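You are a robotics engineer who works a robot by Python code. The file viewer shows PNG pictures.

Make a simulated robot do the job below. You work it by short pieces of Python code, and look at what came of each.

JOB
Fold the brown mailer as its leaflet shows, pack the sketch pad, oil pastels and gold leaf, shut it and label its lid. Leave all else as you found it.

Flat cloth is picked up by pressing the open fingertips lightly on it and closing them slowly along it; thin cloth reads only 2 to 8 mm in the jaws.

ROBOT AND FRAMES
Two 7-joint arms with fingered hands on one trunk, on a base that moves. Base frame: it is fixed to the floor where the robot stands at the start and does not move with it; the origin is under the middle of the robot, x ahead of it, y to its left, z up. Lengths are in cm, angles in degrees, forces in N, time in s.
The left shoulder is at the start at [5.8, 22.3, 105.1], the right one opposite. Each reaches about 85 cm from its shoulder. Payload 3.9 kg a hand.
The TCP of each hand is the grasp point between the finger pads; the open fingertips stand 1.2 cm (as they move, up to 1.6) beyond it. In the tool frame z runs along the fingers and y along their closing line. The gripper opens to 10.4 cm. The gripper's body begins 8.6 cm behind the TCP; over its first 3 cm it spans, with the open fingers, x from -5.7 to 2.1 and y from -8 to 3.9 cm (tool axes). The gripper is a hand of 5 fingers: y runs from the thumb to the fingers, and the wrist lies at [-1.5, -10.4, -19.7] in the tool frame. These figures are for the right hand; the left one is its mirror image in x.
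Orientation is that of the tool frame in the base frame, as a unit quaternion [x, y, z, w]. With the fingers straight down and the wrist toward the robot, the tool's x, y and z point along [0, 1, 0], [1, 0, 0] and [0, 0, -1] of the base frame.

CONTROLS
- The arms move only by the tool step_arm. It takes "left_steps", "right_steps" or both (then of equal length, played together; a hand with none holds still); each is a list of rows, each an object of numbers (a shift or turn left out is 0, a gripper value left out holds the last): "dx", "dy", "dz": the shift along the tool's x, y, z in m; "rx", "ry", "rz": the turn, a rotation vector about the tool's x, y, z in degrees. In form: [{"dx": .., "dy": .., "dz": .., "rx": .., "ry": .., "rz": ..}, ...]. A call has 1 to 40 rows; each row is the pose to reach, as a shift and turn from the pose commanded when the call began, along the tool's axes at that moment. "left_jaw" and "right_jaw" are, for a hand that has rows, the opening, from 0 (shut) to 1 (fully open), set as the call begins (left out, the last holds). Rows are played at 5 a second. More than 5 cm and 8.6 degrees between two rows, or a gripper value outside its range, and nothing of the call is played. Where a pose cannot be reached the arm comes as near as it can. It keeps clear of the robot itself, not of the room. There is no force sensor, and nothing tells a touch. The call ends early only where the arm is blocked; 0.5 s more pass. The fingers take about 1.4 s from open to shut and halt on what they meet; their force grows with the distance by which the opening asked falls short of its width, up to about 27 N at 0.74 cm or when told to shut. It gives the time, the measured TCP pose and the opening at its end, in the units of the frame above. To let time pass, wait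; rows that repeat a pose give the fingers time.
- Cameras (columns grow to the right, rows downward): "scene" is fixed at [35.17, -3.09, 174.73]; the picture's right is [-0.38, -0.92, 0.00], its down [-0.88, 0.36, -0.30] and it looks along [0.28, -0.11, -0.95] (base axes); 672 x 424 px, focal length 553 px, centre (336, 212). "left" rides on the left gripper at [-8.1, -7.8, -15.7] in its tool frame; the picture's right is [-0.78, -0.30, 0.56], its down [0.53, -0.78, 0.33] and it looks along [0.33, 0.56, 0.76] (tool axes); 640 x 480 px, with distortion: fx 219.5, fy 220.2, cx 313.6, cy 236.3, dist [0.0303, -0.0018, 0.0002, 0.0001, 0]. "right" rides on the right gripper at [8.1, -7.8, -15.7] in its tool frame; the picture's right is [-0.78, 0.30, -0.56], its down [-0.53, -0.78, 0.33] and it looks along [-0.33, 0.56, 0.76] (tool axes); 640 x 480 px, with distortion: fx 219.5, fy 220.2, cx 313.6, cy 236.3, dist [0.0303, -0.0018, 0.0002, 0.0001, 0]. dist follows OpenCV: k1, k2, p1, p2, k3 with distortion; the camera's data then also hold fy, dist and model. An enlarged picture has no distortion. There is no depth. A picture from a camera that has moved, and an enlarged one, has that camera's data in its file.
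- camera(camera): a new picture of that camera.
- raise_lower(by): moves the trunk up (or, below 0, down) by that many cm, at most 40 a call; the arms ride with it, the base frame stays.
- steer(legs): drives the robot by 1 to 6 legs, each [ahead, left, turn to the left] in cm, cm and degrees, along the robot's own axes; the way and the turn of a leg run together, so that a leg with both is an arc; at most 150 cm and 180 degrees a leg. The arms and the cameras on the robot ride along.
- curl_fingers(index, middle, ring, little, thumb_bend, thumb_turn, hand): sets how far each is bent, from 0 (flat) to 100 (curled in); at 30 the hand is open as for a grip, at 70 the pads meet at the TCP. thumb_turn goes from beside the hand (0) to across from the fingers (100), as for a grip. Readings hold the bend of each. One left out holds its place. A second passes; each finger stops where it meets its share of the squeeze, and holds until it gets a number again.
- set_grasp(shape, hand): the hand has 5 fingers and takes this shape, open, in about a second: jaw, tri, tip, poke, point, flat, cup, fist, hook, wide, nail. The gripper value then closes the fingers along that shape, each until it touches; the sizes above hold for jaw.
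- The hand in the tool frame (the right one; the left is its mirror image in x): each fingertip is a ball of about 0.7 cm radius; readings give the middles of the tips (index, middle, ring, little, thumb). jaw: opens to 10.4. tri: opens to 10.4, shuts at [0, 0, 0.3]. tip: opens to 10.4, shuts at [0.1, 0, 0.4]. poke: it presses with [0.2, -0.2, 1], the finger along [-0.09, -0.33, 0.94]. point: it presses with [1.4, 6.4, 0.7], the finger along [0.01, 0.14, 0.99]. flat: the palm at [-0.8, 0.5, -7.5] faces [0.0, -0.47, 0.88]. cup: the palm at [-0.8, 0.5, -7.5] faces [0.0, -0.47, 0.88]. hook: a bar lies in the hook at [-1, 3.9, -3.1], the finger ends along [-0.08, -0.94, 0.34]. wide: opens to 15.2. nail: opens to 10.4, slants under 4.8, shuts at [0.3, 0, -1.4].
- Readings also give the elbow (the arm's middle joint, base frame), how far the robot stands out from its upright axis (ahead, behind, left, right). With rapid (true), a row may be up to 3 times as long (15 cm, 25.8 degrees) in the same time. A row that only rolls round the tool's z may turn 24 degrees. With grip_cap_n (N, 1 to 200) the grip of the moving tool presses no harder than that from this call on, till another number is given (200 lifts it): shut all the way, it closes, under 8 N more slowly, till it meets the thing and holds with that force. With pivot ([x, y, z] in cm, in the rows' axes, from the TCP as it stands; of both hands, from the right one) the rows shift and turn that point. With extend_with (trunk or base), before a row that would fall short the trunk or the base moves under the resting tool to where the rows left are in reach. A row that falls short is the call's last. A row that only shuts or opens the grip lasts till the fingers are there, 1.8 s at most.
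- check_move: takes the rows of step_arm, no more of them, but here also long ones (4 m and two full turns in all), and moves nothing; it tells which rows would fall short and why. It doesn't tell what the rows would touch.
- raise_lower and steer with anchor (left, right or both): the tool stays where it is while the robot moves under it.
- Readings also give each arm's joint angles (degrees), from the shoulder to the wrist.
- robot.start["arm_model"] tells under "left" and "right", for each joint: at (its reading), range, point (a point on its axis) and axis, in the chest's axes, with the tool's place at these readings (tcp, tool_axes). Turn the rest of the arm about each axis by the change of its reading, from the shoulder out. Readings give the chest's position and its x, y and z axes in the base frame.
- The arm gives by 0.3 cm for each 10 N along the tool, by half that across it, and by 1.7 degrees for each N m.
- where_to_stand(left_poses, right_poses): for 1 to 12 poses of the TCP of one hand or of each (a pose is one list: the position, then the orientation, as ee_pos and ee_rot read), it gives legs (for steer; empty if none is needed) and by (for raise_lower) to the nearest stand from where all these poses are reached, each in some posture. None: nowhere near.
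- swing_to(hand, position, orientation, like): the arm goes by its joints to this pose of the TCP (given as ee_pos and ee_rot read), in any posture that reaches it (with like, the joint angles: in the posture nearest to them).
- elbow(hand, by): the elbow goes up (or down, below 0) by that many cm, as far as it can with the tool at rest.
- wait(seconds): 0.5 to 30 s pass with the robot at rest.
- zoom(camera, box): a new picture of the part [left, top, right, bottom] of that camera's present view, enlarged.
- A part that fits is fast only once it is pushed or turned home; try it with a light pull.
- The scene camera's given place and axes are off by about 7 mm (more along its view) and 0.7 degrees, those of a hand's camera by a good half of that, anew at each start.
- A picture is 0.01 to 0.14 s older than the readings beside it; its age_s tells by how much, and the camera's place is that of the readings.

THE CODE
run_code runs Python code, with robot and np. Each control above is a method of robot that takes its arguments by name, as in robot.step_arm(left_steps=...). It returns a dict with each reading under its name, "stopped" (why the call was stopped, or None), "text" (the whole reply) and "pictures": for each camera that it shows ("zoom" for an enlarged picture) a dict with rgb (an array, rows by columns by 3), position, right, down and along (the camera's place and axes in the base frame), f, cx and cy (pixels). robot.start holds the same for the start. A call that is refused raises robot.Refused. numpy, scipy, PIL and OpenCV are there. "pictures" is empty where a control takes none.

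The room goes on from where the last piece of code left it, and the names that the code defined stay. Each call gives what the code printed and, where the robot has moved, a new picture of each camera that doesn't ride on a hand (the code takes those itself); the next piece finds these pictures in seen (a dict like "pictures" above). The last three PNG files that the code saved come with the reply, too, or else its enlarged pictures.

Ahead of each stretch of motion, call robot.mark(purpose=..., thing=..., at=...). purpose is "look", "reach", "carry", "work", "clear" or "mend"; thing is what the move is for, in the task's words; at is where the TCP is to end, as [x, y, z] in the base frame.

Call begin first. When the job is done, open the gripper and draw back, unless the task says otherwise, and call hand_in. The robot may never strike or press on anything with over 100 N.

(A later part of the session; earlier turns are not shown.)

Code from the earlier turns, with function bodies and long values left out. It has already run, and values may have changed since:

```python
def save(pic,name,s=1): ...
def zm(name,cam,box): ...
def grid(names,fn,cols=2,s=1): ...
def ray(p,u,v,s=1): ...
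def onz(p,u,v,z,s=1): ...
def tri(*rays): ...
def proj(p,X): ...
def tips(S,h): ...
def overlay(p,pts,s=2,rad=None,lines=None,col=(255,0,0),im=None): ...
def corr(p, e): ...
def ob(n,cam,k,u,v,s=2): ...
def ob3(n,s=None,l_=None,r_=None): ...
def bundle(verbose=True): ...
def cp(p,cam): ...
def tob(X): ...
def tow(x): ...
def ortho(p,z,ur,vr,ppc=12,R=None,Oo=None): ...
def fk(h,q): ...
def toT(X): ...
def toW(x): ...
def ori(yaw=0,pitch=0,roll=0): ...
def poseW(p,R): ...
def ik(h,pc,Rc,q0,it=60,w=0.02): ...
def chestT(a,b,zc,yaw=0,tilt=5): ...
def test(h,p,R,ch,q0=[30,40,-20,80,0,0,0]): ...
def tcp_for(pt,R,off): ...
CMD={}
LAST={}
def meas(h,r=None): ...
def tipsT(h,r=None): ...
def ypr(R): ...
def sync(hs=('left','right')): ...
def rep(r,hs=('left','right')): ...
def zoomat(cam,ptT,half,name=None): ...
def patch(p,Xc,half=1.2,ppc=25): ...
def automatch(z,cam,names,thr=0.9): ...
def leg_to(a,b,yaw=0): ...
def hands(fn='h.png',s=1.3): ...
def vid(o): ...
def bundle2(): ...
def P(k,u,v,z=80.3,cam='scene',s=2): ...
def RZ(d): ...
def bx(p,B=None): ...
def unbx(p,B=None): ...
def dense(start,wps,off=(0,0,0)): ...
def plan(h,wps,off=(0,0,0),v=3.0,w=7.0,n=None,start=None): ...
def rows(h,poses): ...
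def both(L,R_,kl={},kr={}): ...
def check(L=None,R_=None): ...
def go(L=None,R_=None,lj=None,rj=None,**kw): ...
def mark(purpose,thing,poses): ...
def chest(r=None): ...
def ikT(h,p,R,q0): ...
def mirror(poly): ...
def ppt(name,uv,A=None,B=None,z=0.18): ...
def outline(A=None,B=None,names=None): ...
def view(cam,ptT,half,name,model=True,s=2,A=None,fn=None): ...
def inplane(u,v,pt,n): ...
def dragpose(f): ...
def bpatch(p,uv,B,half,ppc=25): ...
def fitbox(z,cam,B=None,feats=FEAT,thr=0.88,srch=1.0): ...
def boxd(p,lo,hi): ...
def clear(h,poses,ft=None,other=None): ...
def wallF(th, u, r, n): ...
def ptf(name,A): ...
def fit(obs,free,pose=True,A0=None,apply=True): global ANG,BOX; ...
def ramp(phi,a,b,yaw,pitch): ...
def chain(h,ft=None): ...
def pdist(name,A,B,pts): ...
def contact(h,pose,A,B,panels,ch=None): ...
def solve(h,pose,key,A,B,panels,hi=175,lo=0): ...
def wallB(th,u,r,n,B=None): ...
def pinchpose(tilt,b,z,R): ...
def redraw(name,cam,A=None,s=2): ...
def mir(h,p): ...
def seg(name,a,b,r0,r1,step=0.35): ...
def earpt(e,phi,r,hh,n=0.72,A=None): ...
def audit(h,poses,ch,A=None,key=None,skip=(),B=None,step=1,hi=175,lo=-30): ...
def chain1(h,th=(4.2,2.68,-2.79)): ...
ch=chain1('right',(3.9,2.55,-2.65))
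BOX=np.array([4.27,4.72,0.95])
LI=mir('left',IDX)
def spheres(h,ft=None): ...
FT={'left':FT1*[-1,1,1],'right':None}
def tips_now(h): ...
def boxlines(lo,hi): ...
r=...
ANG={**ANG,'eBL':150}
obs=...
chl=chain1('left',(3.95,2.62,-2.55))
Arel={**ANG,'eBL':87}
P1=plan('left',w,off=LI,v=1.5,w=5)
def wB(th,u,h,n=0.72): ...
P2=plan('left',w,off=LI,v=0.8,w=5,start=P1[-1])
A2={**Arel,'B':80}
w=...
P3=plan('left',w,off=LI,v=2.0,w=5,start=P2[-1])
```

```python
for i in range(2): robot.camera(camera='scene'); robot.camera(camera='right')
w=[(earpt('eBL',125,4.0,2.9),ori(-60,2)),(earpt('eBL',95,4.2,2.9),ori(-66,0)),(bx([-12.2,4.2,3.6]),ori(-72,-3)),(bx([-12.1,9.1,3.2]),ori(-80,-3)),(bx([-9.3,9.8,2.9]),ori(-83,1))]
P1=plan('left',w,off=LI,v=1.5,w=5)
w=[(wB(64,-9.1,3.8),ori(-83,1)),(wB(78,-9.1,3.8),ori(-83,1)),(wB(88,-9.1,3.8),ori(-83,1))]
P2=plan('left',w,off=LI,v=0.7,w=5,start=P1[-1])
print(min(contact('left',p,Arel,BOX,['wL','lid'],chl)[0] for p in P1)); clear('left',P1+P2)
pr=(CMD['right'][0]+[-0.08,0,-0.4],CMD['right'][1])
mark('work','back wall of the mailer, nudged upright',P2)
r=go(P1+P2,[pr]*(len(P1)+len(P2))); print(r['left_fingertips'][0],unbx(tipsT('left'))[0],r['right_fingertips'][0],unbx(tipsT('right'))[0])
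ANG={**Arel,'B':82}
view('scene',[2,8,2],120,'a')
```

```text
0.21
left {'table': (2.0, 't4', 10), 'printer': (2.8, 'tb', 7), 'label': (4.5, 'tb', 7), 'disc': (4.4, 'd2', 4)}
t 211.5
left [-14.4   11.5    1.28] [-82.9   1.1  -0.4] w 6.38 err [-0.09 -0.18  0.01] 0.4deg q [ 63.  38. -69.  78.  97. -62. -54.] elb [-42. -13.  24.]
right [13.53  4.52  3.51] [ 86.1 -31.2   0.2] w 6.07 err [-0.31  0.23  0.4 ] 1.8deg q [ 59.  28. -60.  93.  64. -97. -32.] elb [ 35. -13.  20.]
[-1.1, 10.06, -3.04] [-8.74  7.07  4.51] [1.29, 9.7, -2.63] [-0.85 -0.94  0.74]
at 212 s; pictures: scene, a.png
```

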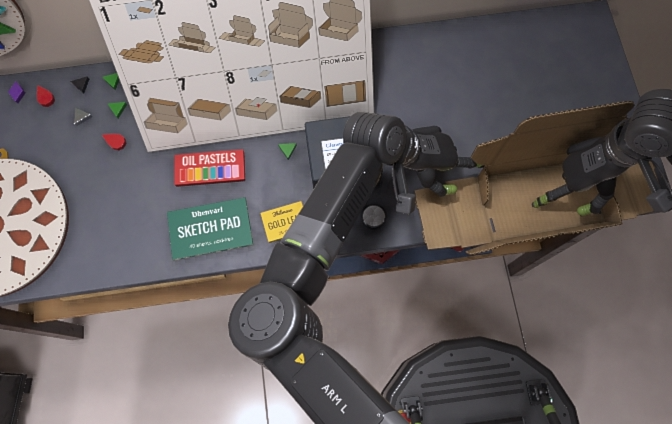

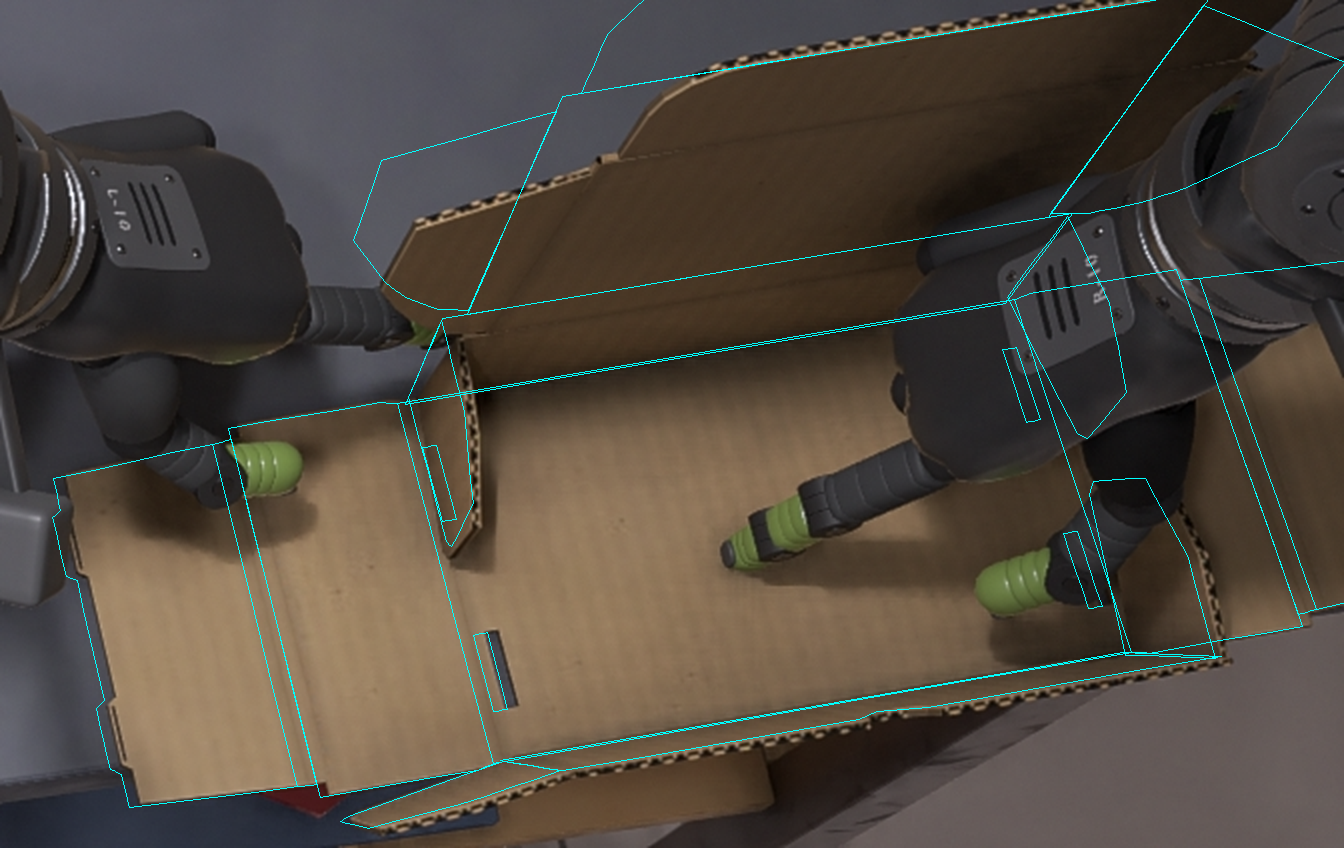

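```python
BOX=np.array([4.95,4.9,1.8]); ANG={**ANG,'B':80}
w=[(bx([-9.8,8.4,3.8]),ori(-83,1)),(bx([-12.4,8.2,4.2]),ori(-82,-2)),(bx([-13.0,2,5.2]),ori(-83,-2)),(bx([-14.6,-4.5,6.2]),ori(-85,0)),(bx([-15.6,-8.9,6.0]),ori(-86,3)),(bx([-14.4,-10.3,3.1]),ori(-86,3))]
P3=plan('left',w,off=LI,v=2.0,w=5)
clear('left',P3)
mark('reach','front left ear of the mailer',P3)
r=go(P3)
view('scene',[4,6,2],130,'a'); view('right',bx([-7,0,2]),170,'b')
```

```text
left {'table': (2.1, 'p3', 13), 'printer': (3.2, 'd3', 5), 'label': (4.9, 'tb', 2), 'disc': (4.5, 'd3', 10)}
t 215.8
left [-18.65  -5.52   0.31] [-85.9   3.1   0.1] w 6.02 err [-0.03 -0.23  0.16] 0.1deg q [ 50.  64. -71. 115.  95. -49. -48.] elb [-52. -25.  26.]
right [13.55  4.49  3.52] [ 85.9 -31.4   0.2] w 6.18 err [-0.29  0.21  0.41] 1.6deg q [ 59.  28. -60.  93.  64. -98. -32.] elb [ 35. -13.  20.]
at 216 s; pictures: scene, a.png, b.png
```

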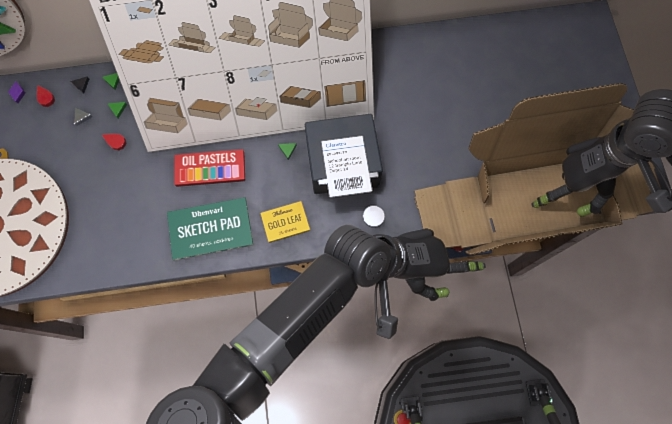

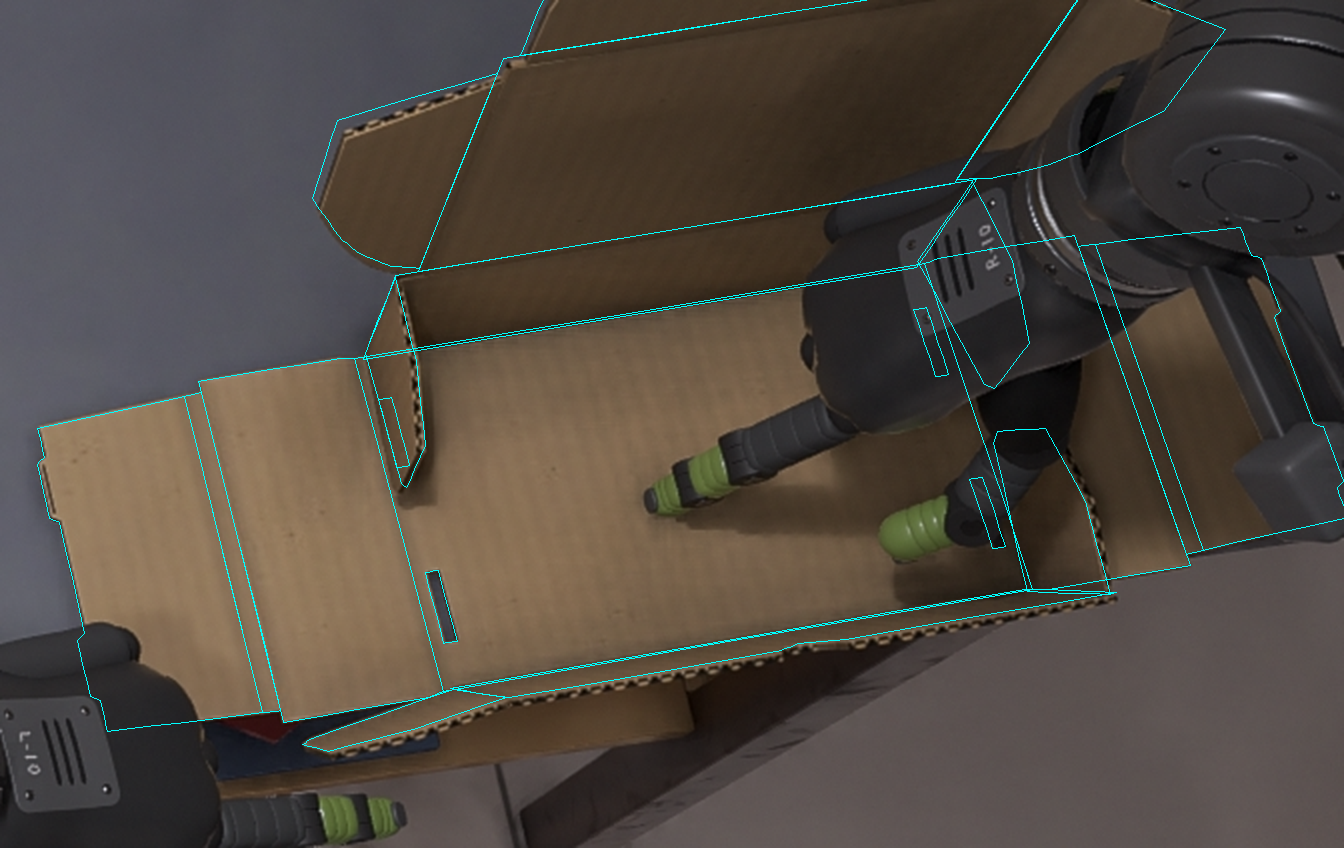

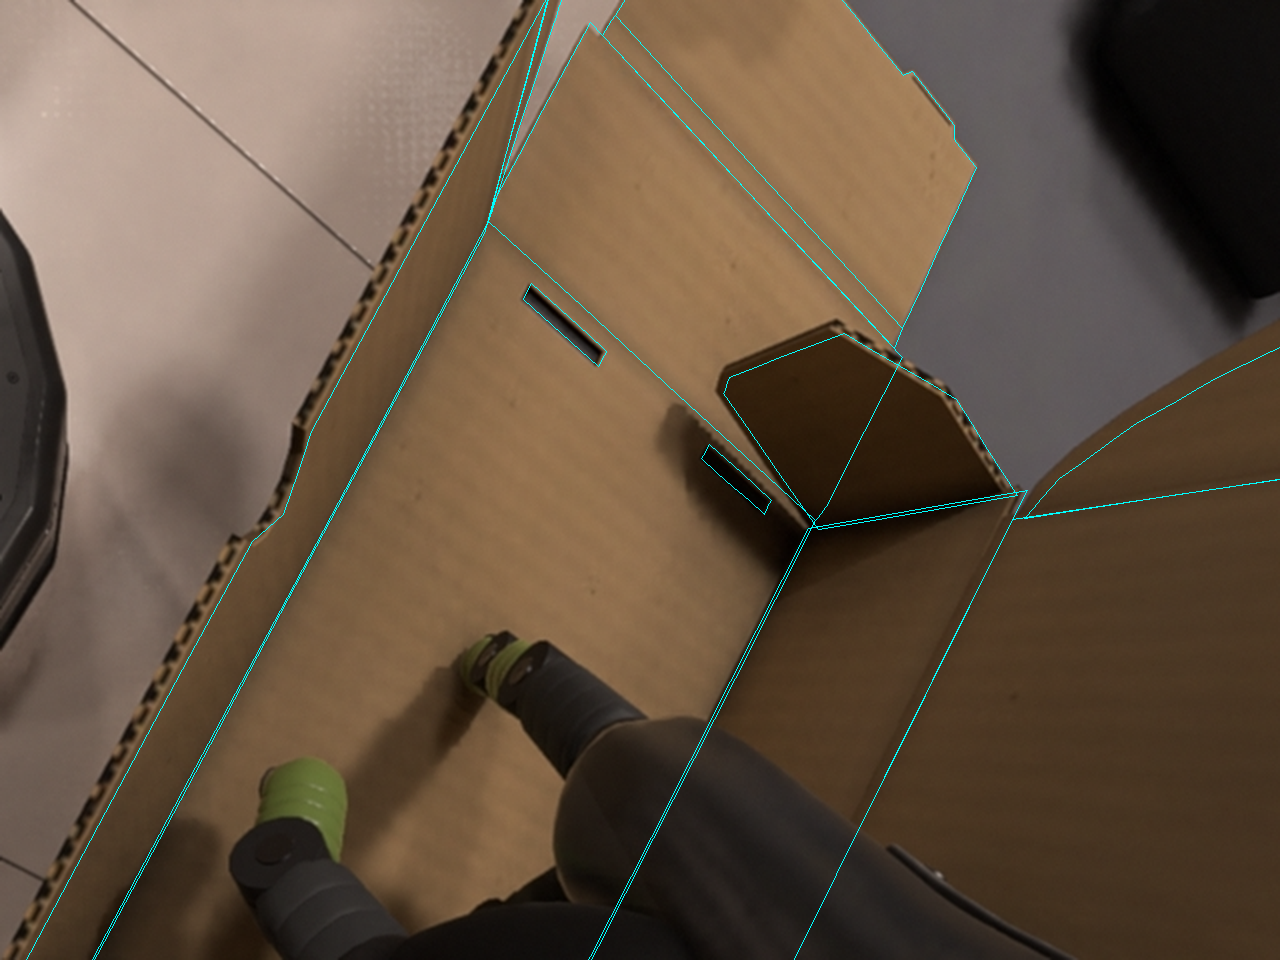

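```python
ANG={**ANG,'B':81,'F':71.5}; by=BOX[2]
w=[(earpt('eFL',ph,r,hh),ori(-y+by,pt)) for ph,r,hh,y,pt in [(-10,4.4,3.3,87,3),(20,4.3,3.0,87,3),(50,4.25,2.8,87,3),(75,4.2,2.7,87,3),(100,4.1,2.7,87,3),(120,4.0,2.7,86,3),(140,3.9,2.8,85,3),(153,3.8,2.8,84,3)]]
P1=plan('left',w,off=LI,v=1.0,w=5)
audit('left',P1,chl,key='eFL',step=5); t=check(P1); clear('left',P1)
if 'every row' in t:
    mark('work','front left ear of the mailer',P1)
    r=go(P1); print(r['left_fingertips'][0],unbx(tipsT('left'))[0])
    ANG={**ANG,'eFL':150}
    view('scene',[-2,3,2],100,'a'); view('right',bx([-7,-3,2]),130,'b')
```

```text
0 eFL=-19 by I0.7 at [-15.5 -10.4  -0.6] | (1.96, 'iL', 'Rm0.0')
5 eFL=39 by I0.0 at [-14.2  -9.   -0.7] | (2.4, 'iL', 'Rm0.0')
10 eFL=105 by I0.0 at [-14.1  -8.8  -0.7] | (2.71, 'iL', 'Ta0.0')
14 eFL=153 by I0.0 at [-13.9  -8.9  -0.7] | (1.69, 'F', 'I0.0')
15 rows: every row is in reach
left fingertips at the last pose, as now bent (base frame): [[47.0, -40.2, 83.7], [50.5, -30.1, 86.5], [52.0, -30.0, 87.0], [53.1, -30.0, 87.4], [45.0, -33.0, 83.6]]
left {'table': (1.7, 'd3', 1), 'label': (5.9, 'w0', 8), 'disc': (2.6, 'd3', 4)}
t 219.3
left [-11.17  -0.08   1.26] [-81.8   4.4  -0.1] w 6.06 err [ 0.32 -0.07  0.65] 1.4deg q [ 56.  50. -73. 107.  87. -50. -35.] elb [-47. -19.  23.]
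right [13.51  4.47  3.55] [ 86.1 -31.1   0.2] w 6.06 err [-0.33  0.19  0.44] 1.9deg q [ 59.  28. -60.  93.  64. -97. -32.] elb [ 35. -13.  20.]
[-1.52, 9.77, -2.77] [-6.63 -4.91  4.77]
at 219 s; pictures: scene, a.png, b.png
```

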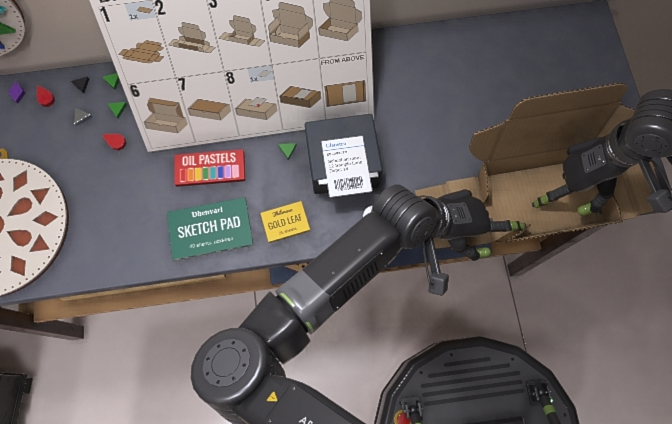

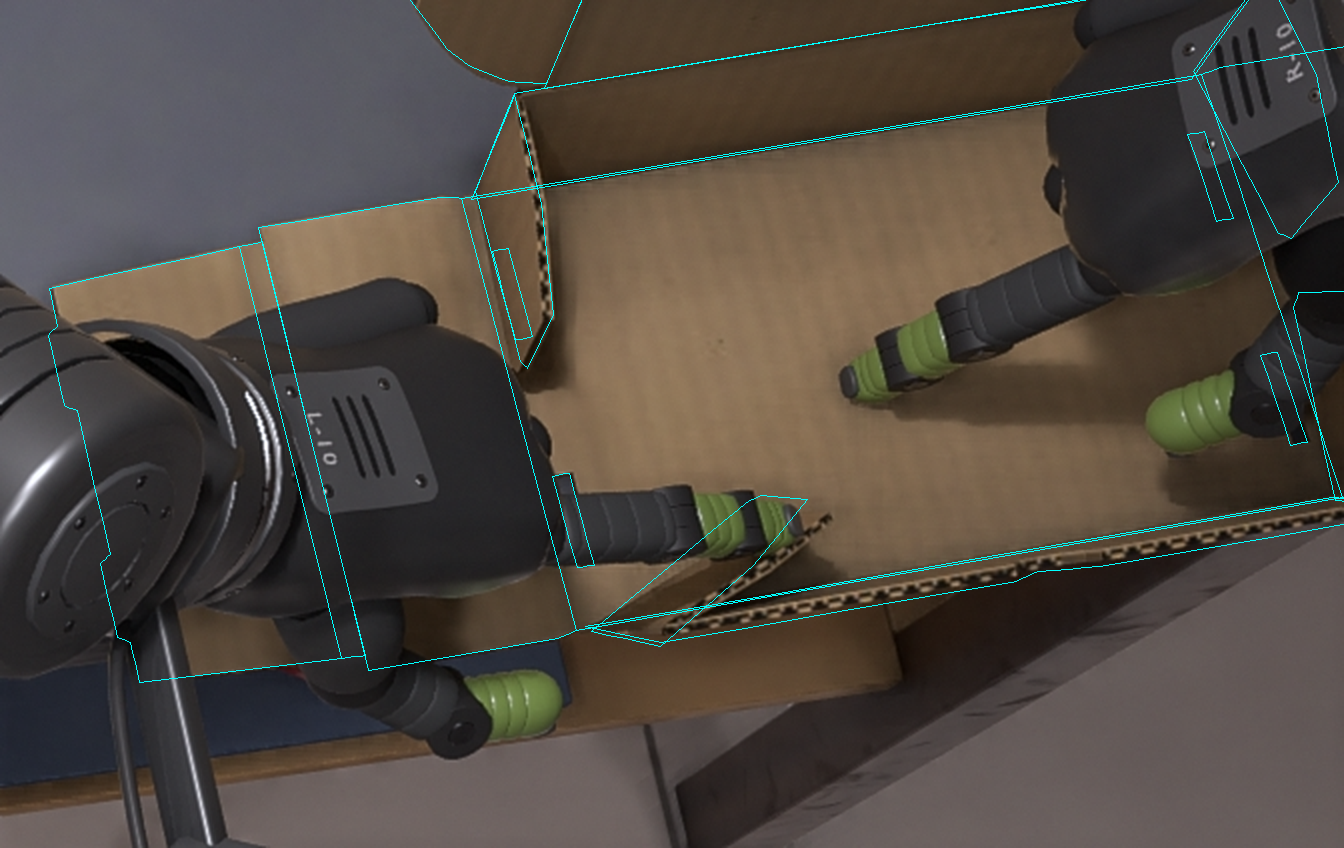

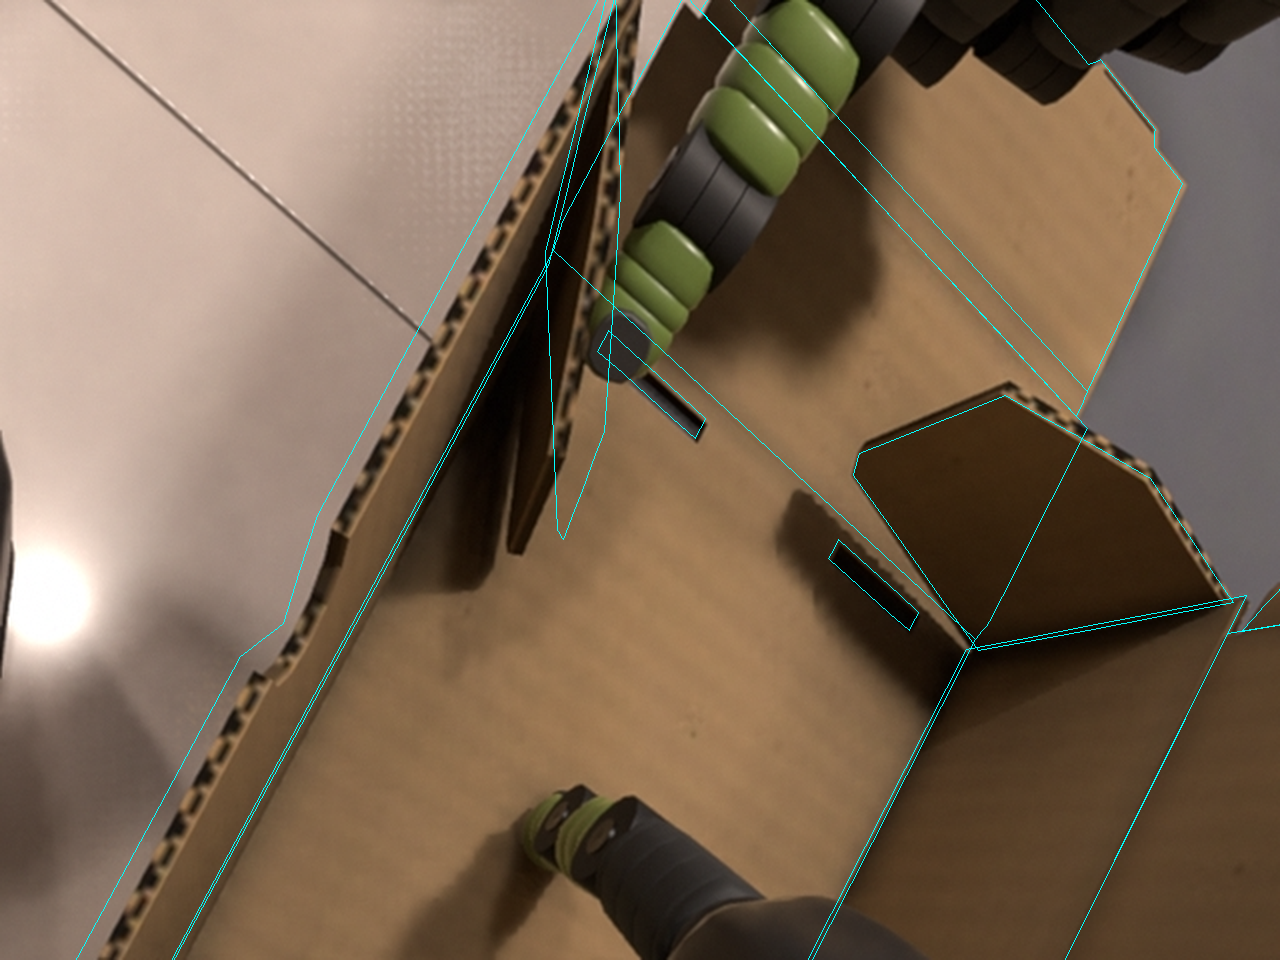

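```python
ANG={**ANG,'F':77,'eFL':88}
w=[(earpt('eFL',125,4.0,2.9),ori(-83,3)),(earpt('eFL',95,4.2,3.0),ori(-82,3)),(bx([-12.2,-3.8,3.7]),ori(-80,3)),(bx([-12.1,-8.6,3.7]),ori(-68,4)),(bx([-9.2,-8.9,3.7]),ori(-60,5))]
P1=plan('left',w,off=LI,v=1.5,w=5)
def wF(th,u,h,n=0.72): return ppt('F',[(u,-6.08-h)],{**ANG,'F':th},z=-n)[0]
w=[(wF(78,-9.0,3.9),ori(-58,5)),(wF(90,-9.0,3.9),ori(-56,5))]
P2=plan('left',w,off=LI,v=0.6,w=5,start=P1[-1])
audit('left',P1,chl,skip=['eFL']); audit('left',P2,chl,key='F',hi=110,skip=['eFL'])
A2={**ANG,'F':85}
def sidept(s,th,r,v,n=0.9,A=None): return ppt('o'+s,[((1 if s=='R' else -1)*(10.36+r),v)],{**(A or ANG),'o'+s:th},z=-n)[0]
w=[(bx([-10.0,-8.6,3.4]),ori(-52,6)),(bx([-14.0,-8.6,0.6]),ori(-30,14)),(bx([-15.1,-7.6,-1.5]),ori(-22,18)),(bx([-15.1,-5.5,-1.5]),ori(-20,18))]
P3=plan('left',w,off=LI,v=1.5,w=6,start=P2[-1])
audit('left',P3,chl,A=A2)
w=[(sidept('L',th,r,v,n),ori(y,pt)) for th,r,v,n,y,pt in [(0,4.8,-5.5,1.0,-20,18),(12,4.8,-5.45,1.0,-20,18),(28,4.7,-5.1,1.0,-25,18),(45,4.6,-4.7,0.85,-35,17),(65,4.5,-4.4,0.75,-45,15),(86,4.4,-4.3,0.72,-55,13)]]
P4=plan('left',w,off=LI,v=0.9,w=5,start=P3[-1])
for k,p in enumerate(P4):
    for t in range(100,-5,-1):
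        c=contact('left',p,{**A2,'oL':t},BOX,['oL','sL','iL'],chl)
        if c[0]<=0: break
    print(k,t,c,contact('left',p,A2,BOX,['F','eFL','floor'],chl)[:3])
check(P1+P2+P3+P4); clear('left',P1+P2+P3+P4)
```

```text
0  | (1.95, 'F', 'I1.8')
1  | (2.51, 'oL', 'Ta0.0')
2  | (2.67, 'iL', 'Ta0.0')
3  | (2.71, 'iL', 'Ta0.0')
4  | (2.63, 'iL', 'Rm0.0')
5  | (1.85, 'F', 'I0.0')
6  | (1.25, 'F', 'I0.0')
7  | (1.47, 'F', 'I0.0')
8  | (1.26, 'F', 'I0.0')
9  | (1.04, 'F', 'I0.0')
10  | (1.1, 'F', 'I0.0')
0 F=65 by I0.0 at [ -9.2 -10.4  -0.7] | (3.45, 'iL', 'Rm0.0')
1 F=72 by I0.0 at [ -9.1 -10.2  -0.7] | (3.24, 'iL', 'Rm0.0')
2 F=79 by I0.0 at [ -9.  -10.   -0.7] | (3.07, 'iL', 'Rm0.0')
3 F=87 by I0.0 at [ -9.  -10.   -0.7] | (3.06, 'iL', 'Rm0.0')
4 F=90 by I0.0 at [ -9.  -10.   -0.7] | (3.06, 'iL', 'Rm0.0')
0  | (0.29, 'F', 'I0.0')
1  | (1.39, 'F', 'I0.0')
2  | (1.62, 'F', 'I0.0')
3  | (2.15, 'F', 'I0.0')
4  | (1.9, 'oL', 'I0.0')
5  | (1.66, 'oL', 'I0.0')
6  | (1.17, 'oL', 'I0.0')
7  | (1.25, 'oL', 'I0.0')
8  | (0.63, 'oL', 'I0.7')
9  | (0.29, 'oL', 'I1.8')
0 1 (-0.06, 'oL', 'I1.4', array([-15.7,  -6.7,  -0.6])) (4.11, 'floor', 'I0.0')
1 10 (-0.05, 'oL', 'I1.4', array([-15.7,  -6.7,  -0.6])) (4.1, 'floor', 'I0.0')
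2 19 (-0.04, 'oL', 'I1.4', array([-15.8,  -6.5,  -0.7])) (4.04, 'floor', 'I0.0')
3 28 (-0.02, 'oL', 'I1.8', array([-16.1,  -6.5,  -0.8])) (4.02, 'floor', 'I0.0')
4 35 (-0.04, 'oL', 'I1.8', array([-16.1,  -6.3,  -0.8])) (3.71, 'eFL', 'I0.0')
5 42 (-0.04, 'oL', 'I0.0', array([-15. ,  -4.7,  -0.7])) (3.36, 'eFL', 'I0.0')
6 52 (0.0, 'oL', 'I0.0', array([-14.9,  -4.6,  -0.7])) (2.81, 'eFL', 'I0.0')
7 61 (-0.05, 'oL', 'I0.0', array([-14.9,  -4.4,  -0.7])) (2.24, 'eFL', 'I0.0')
8 71 (-0.06, 'oL', 'I0.0', array([-14.8,  -4.4,  -0.7])) (1.54, 'eFL', 'I0.0')
9 81 (-0.04, 'oL', 'I0.0', array([-14.7,  -4.3,  -0.7])) (0.84, 'eFL', 'I0.0')
10 86 (-0.0, 'oL', 'I0.0', array([-14.8,  -4.3,  -0.7])) (0.51, 'eFL', 'I0.0')
37 rows: every row is in reach
left fingertips at the last pose, as now bent (base frame): [[47.9, -36.2, 84.9], [46.6, -25.1, 85.5], [47.9, -24.3, 86.0], [48.9, -23.7, 86.4], [43.3, -30.6, 83.3]]
left {'table': (0.4, 't0', 27), 'disc': (4.1, 'd3', 4)}
at 219 s; pictures: scene
```

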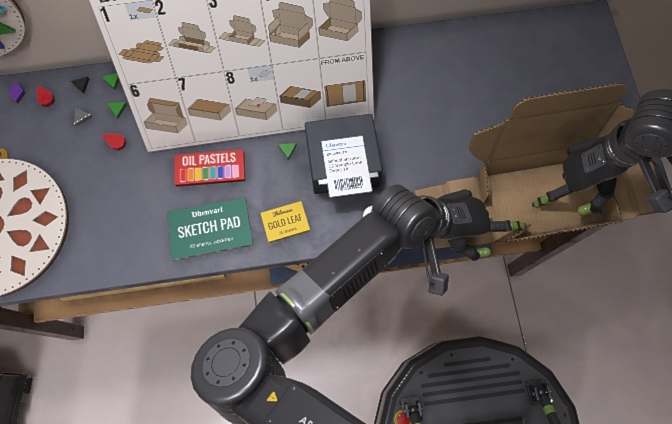

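```python
mark('work','front wall of the mailer, nudged upright',P2)
r=go(P1+P2); print(unbx(tipsT('left'))[0])
mark('reach','left side panel of the mailer',P3)
r=go(P3); print(r['left_fingertips'][0],unbx(tipsT('left'))[0],tipsT('left')[0])
ANG=A2
view('scene',[0,3,2],120,'a'); view('right',bx([-9,-1,2]),150,'b'); view('left',bx([-13,-4,1]),150,'c')
```

```text
t 223.2
left [-12.31  -6.56   0.9 ] [-56.1   5.1  -0.3] w 6.21 err [-0.06 -0.06  0.16] 0.3deg q [ 41.  59. -68. 130.  45. -47.  16.] elb [-50. -25.  22.]
right [13.66  4.58  3.38] [ 85.4 -31.5   0.1] w 6.01 err [-0.18  0.3   0.27] 1.6deg q [ 59.  28. -60.  93.  63. -97. -32.] elb [ 35. -13.  20.]
[-8.91 -6.79  4.44]
t 225.8
left [-14.09  -8.77  -5.94] [-20.2  20.3  -0.4] w 6.68 err [-0.11 -0.27  0.85] 2.4deg q [ -1.  50. -54. 129. -27. -48.  66.] elb [-48. -37.  14.]
right [13.67  4.49  3.28] [ 85.7 -32.4   0. ] w 6.47 err [-0.17  0.2   0.17] 0.7deg q [ 59.  28. -61.  93.  63. -98. -32.] elb [ 35. -13.  20.]
[-0.99, 10.23, -3.16] [-15.37  -5.56   0.58] [-10.24  -1.14   0.58]
at 226 s; pictures: scene, a.png, b.png, c.png
```

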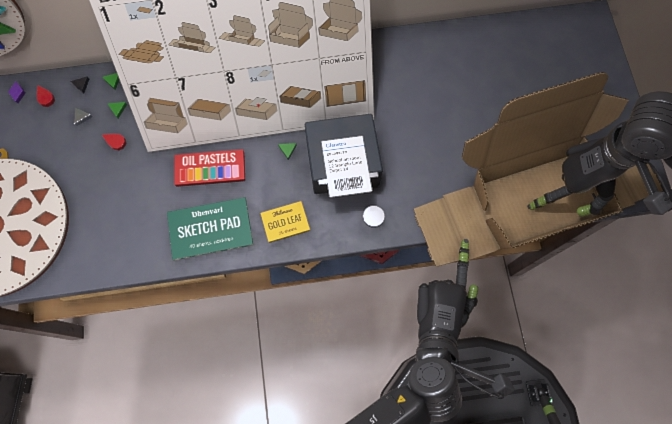

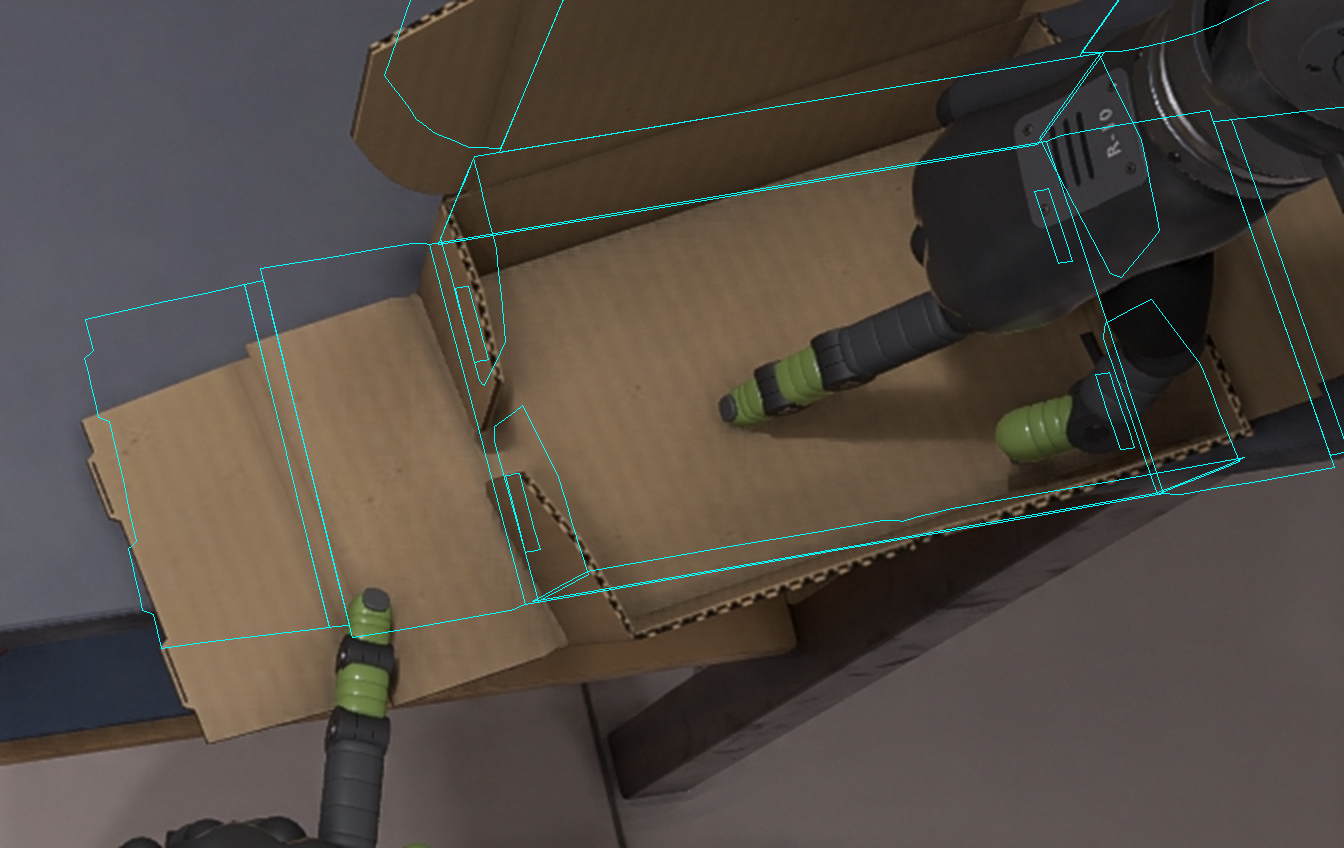

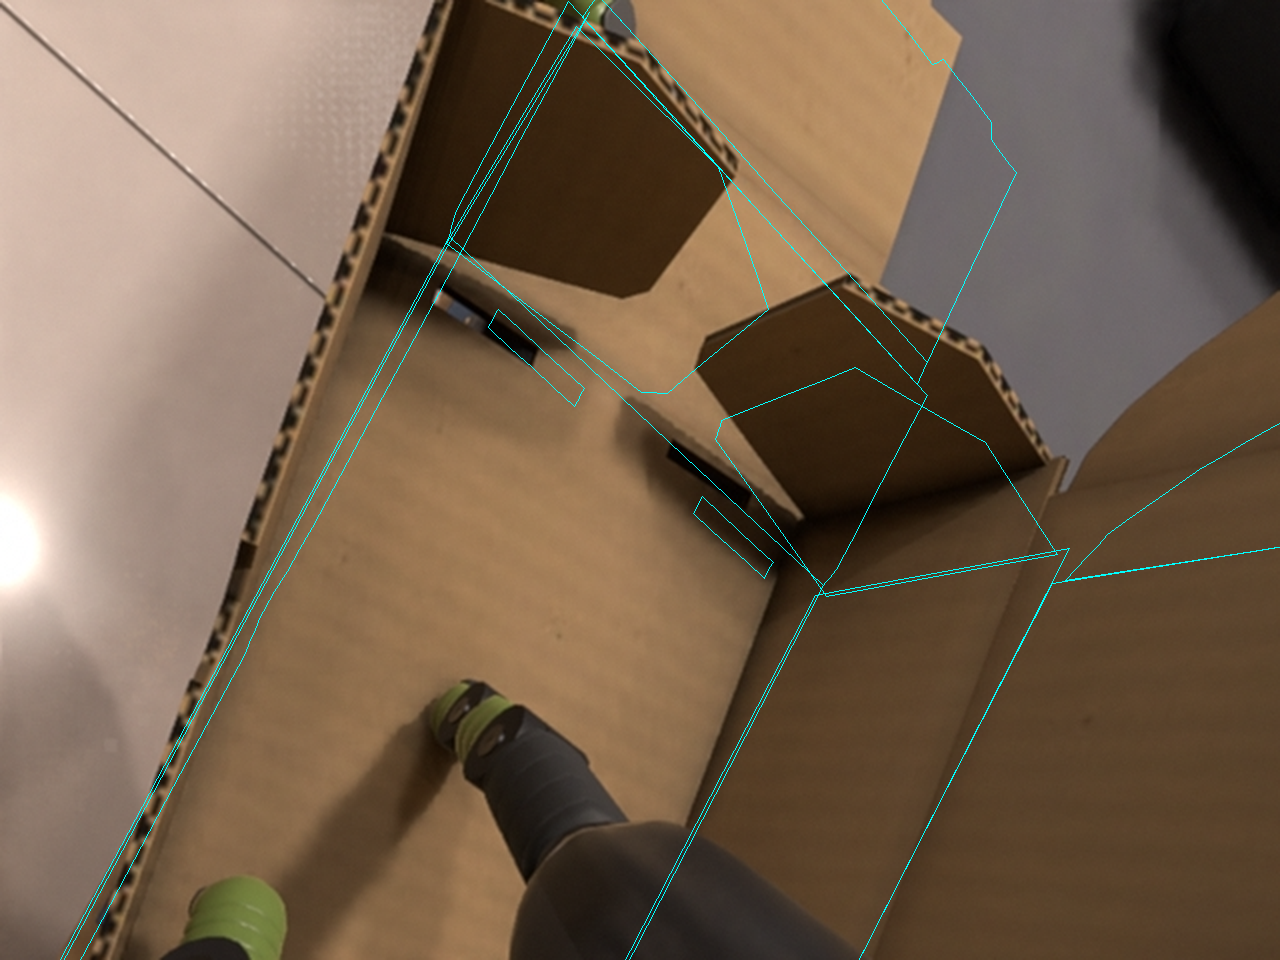

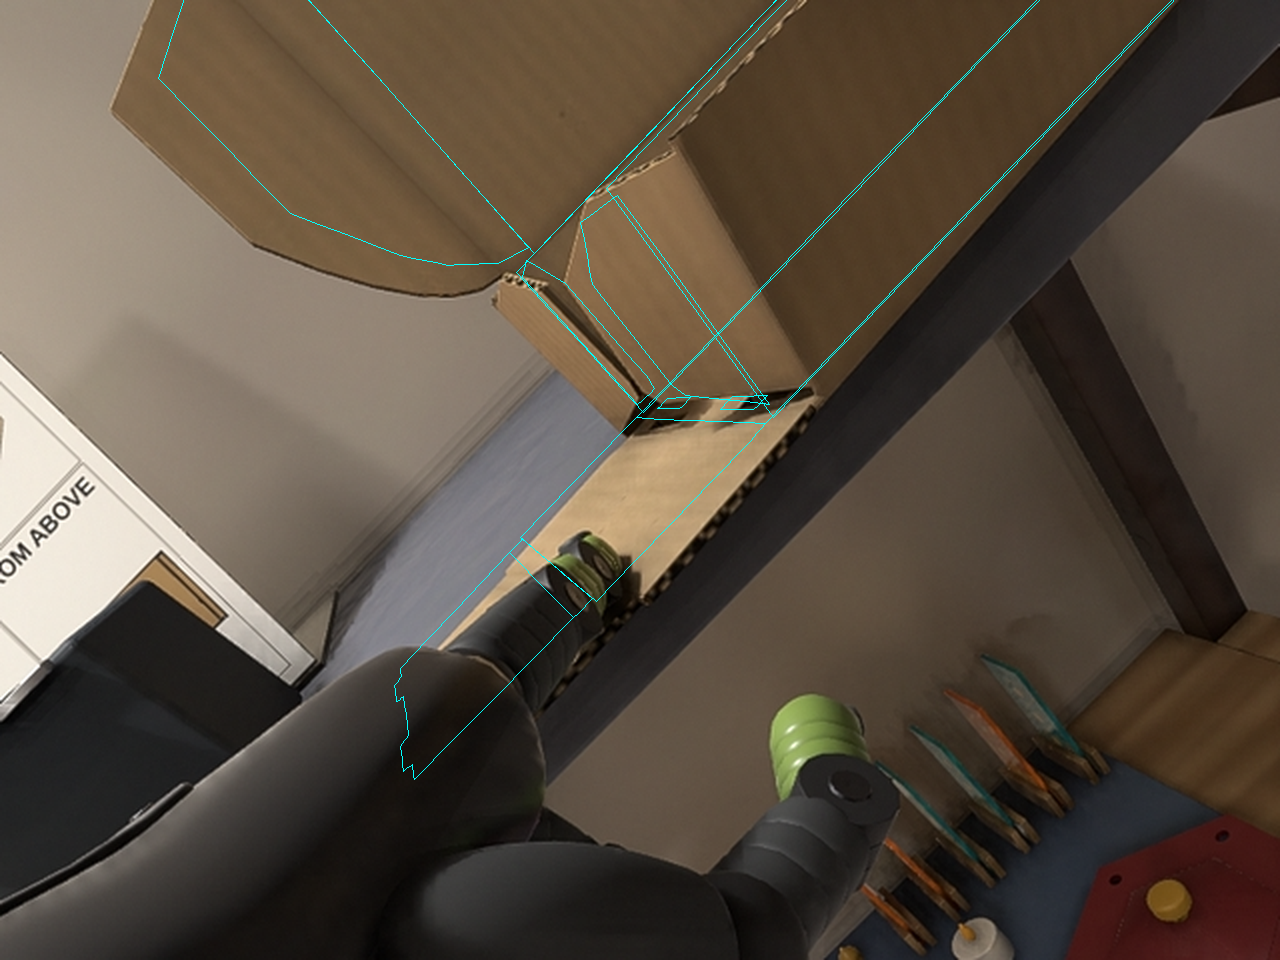

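```python
BOX=np.array([4.9,4.9,10.0])
obs=[('a','scene','iL',(-21.84,5.49),82,421),('a','scene','iL',(-21.84,-5.49),209,743),('a','scene','oL',(-15.93,6.2),246,345),('a','scene','floor',(-10.36,-6.08),567,642),
('a','scene','F',(-10.1,-11.57),637,637,0.09),('a','scene','F',(10.1,-11.57),1252,432,0.09),('a','scene','wL',(-13.82,21.05),371,46,0.09),('a','scene','eBL',(-15.66,9.77),501,378,0.09),('a','scene','eBL',(-10.08,11.36),445,203,0.09),('a','scene','eFL',(-15.66,-9.77),524,473,0.09),('a','scene','eFL',(-15.66,-6.78),487,481,0.09),
('b','right','floor',(-9.46,-1.92),533,365),('b','right','floor',(-9.46,1.92),667,457),('b','right','iL',(-21.84,5.49),962,39),('b','right','eBL',(-15.66,9.77),848,277,0.09),('b','right','eFL',(-15.66,-9.77),738,170,0.09),('b','right','eFL',(-15.66,-6.78),651,290,0.18),
('c','left','F',(-10.1,-11.57),672,141,0.0),('c','left','wL',(-13.82,21.05),111,108,0.09)]
fit(obs[:-1],['F','B','eFL','eBL']); by=BOX[2]; redraw('a','scene'); redraw('b','right')
print(unbx(tipsT('right')),unbx(tipsT('left'))[0])
```

```text
{'F': 77.86, 'B': 77.96, 'eFL': 81.27, 'eBL': 85.16} [ 4.63  4.93 10.29] res [0.09 0.07 0.07 0.27 0.1  0.12 0.1  0.16 0.14 0.05 0.08 0.13 0.11 0.16 0.17 0.13 0.13 0.13]
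[[-1.71 -0.86  0.61]
 [ 6.63 -0.48  8.48]
 [ 7.03  1.03  9.15]
 [ 7.21  2.45  9.5 ]
 [ 4.26 -4.91  4.13]] [-15.72  -3.32   0.58]
at 226 s; pictures: a.png, b.png
```

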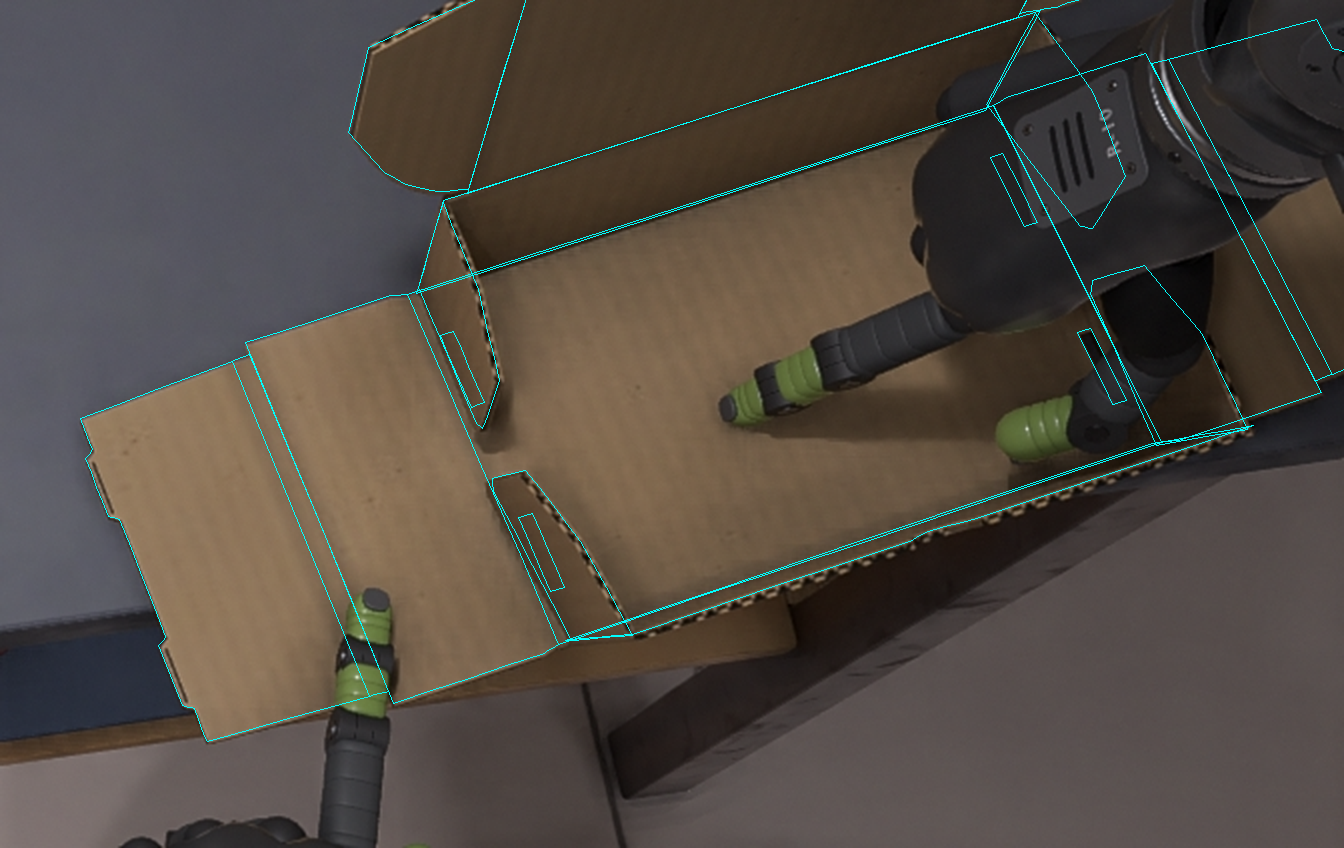

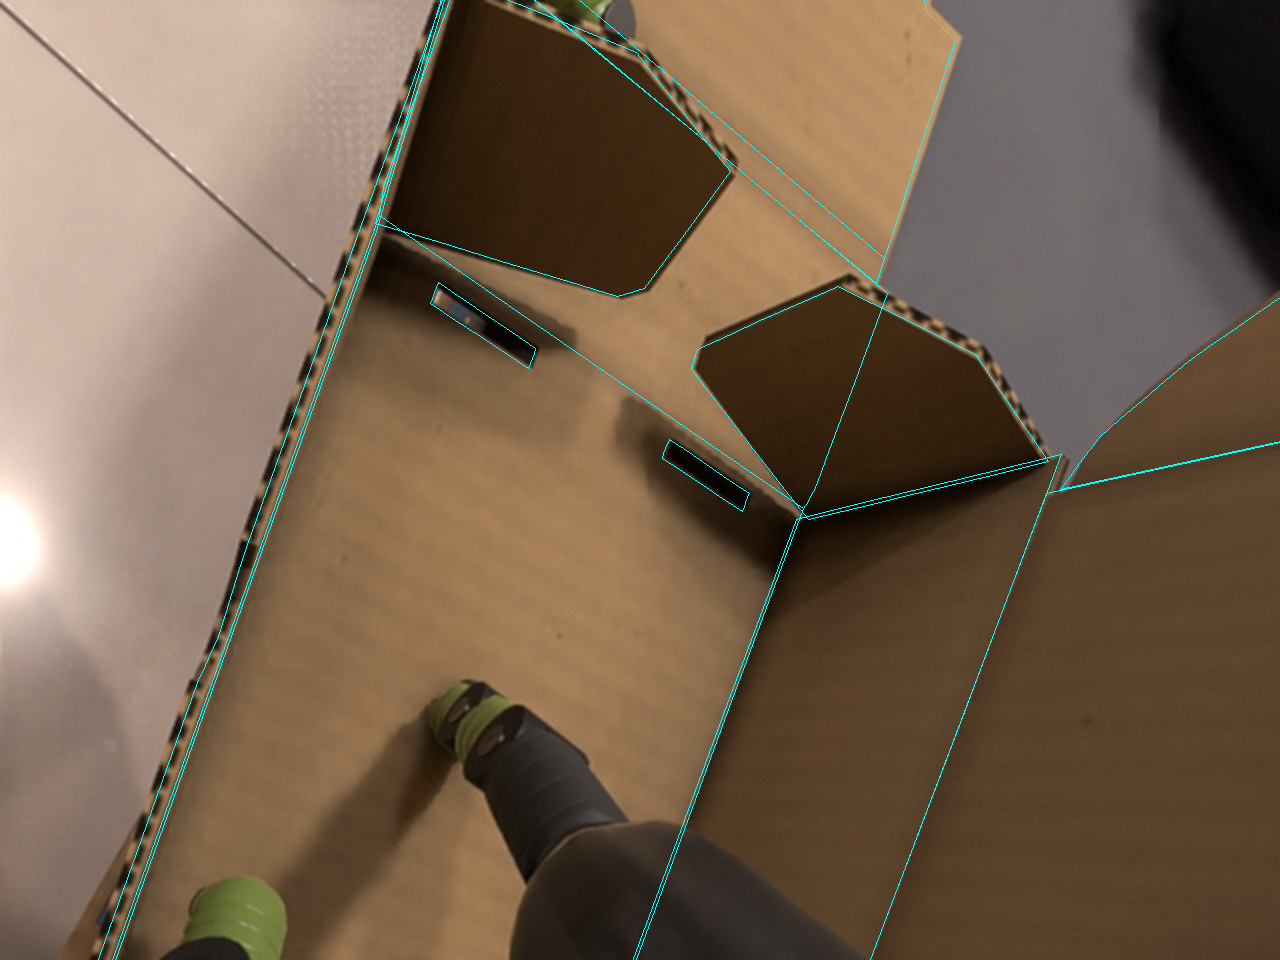

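```python
w=[(bx([-15.6,-3.9,1.6]),ori(-21,18)),(bx([-15.3,-7.4,1.5]),ori(-28,18)),(bx([-15.1,-7.8,-0.3]),ori(-29,18)),(bx([-15.0,-7.0,-1.9]),ori(-28,19)),(bx([-15.0,-4.6,-1.9]),ori(-25,20))]
P3=plan('left',w,off=LI,v=1.4,w=6)
audit('left',P3,chl)
w=[(sidept('L',th,r,v,n),ori(y+by,pt)) for th,r,v,n,y,pt in [(0,4.6,-4.6,1.2,-35,20),(15,4.6,-4.4,1.1,-36,20),(30,4.6,-4.0,0.95,-40,19),(45,4.5,-3.5,0.8,-48,17),(62,4.4,-3.0,0.72,-56,15),(80,4.3,-2.8,0.72,-62,13)]]
P4=plan('left',w,off=LI,v=0.9,w=5,start=P3[-1])
for k,p in enumerate(P4):
    for t in range(100,-5,-1):
        c=contact('left',p,{**ANG,'oL':t},BOX,['oL','sL','iL'],chl)
        if c[0]<=0: break
    print(k,t,c,contact('left',p,ANG,BOX,['F','eFL','floor'],chl)[:3])
check(P3+P4); clear('left',P3+P4)
q=np.array(LAST['r']['left_joint angles'])
for p,R in (P3+P4)[::2]:
    q,e,el,wr=ikT('left',p,R,q); print(q.round(),el.round(),wr.round())
```

```text
0  | (-0.99, 'iL', 'I2.8')
1  | (-0.49, 'oL', 'I0.0')
2  | (0.7, 'oL', 'I0.0')
3  | (0.66, 'oL', 'I0.0')
4  | (0.65, 'oL', 'I0.0')
5  | (0.85, 'oL', 'I0.0')
6  | (0.77, 'oL', 'I0.0')
7  | (0.92, 'oL', 'I0.0')
8  | (1.07, 'oL', 'I1.4')
9  | (0.48, 'oL', 'I2.1')
10  | (0.33, 'oL', 'I2.4')
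0 1 (-0.04, 'oL', 'I2.4', array([-16.4,  -6.4,  -0.7])) (4.04, 'floor', 'I0.0')
1 9 (-0.07, 'oL', 'I2.1', array([-16.2,  -6.1,  -0.8])) (3.91, 'floor', 'I0.0')
2 17 (-0.07, 'sL', 'I2.1', array([-16.3,  -5.9,  -0.8])) (3.87, 'eFL', 'I0.0')
3 25 (-0.05, 'iL', 'I2.4', array([-16.7,  -5.9,  -0.8])) (3.65, 'eFL', 'I0.0')
4 32 (-0.06, 'sL', 'I1.8', array([-16.2,  -5. ,  -0.8])) (3.32, 'eFL', 'I0.0')
5 42 (-0.0, 'oL', 'I0.0', array([-14.9,  -3.6,  -0.7])) (2.85, 'eFL', 'I0.0')
6 52 (-0.06, 'oL', 'I0.0', array([-14.8,  -3.3,  -0.7])) (2.22, 'eFL', 'I0.0')
7 63 (-0.02, 'oL', 'I0.0', array([-14.7,  -3. ,  -0.7])) (1.56, 'eFL', 'I0.0')
8 74 (-0.03, 'oL', 'I0.0', array([-14.7,  -2.9,  -0.7])) (0.77, 'eFL', 'I0.0')
9 80 (0.0, 'oL', 'I0.0', array([-14.7,  -2.8,  -0.7])) (0.38, 'eFL', 'I0.0')
21 rows: every row is in reach
left fingertips at the last pose, as now bent (base frame): [[48.6, -36.0, 85.3], [45.9, -24.9, 85.3], [47.1, -24.0, 85.8], [48.1, -23.4, 86.2], [42.8, -30.6, 83.2]]
left {'table': (0.0, 't0', 0)}
[  1.  50. -55. 129. -23. -51.  64.] [-48. -37.  14.] [-21. -23.   9.]
[  2.  52. -55. 134. -20. -53.  62.] [-49. -36.  15.] [-21. -24.  12.]
[  1.  56. -56. 135. -21. -49.  62.] [-50. -37.  16.] [-23. -25.  12.]
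[ -1.  56. -57. 133. -23. -44.  62.] [-50. -38.  16.] [-23. -25.  10.]
[ -2.  53. -56. 128. -27. -42.  65.] [-49. -38.  15.] [-23. -25.   8.]
[ -0.  51. -55. 126. -26. -42.  65.] [-48. -37.  14.] [-22. -24.   7.]
[  1.  52. -55. 129. -24. -44.  64.] [-49. -37.  15.] [-22. -23.   9.]
[  5.  56. -56. 131. -17. -43.  61.] [-50. -36.  17.] [-23. -22.  11.]
[ 16.  62. -60. 131.  -1. -37.  52.] [-52. -32.  20.] [-25. -19.  13.]
[ 32.  64. -69. 128.  21. -31.  36.] [-52. -29.  23.] [-27. -15.  15.]
[ 43.  64. -76. 126.  35. -30.  25.] [-52. -27.  24.] [-27. -12.  17.]
at 226 s; pictures: scene
```

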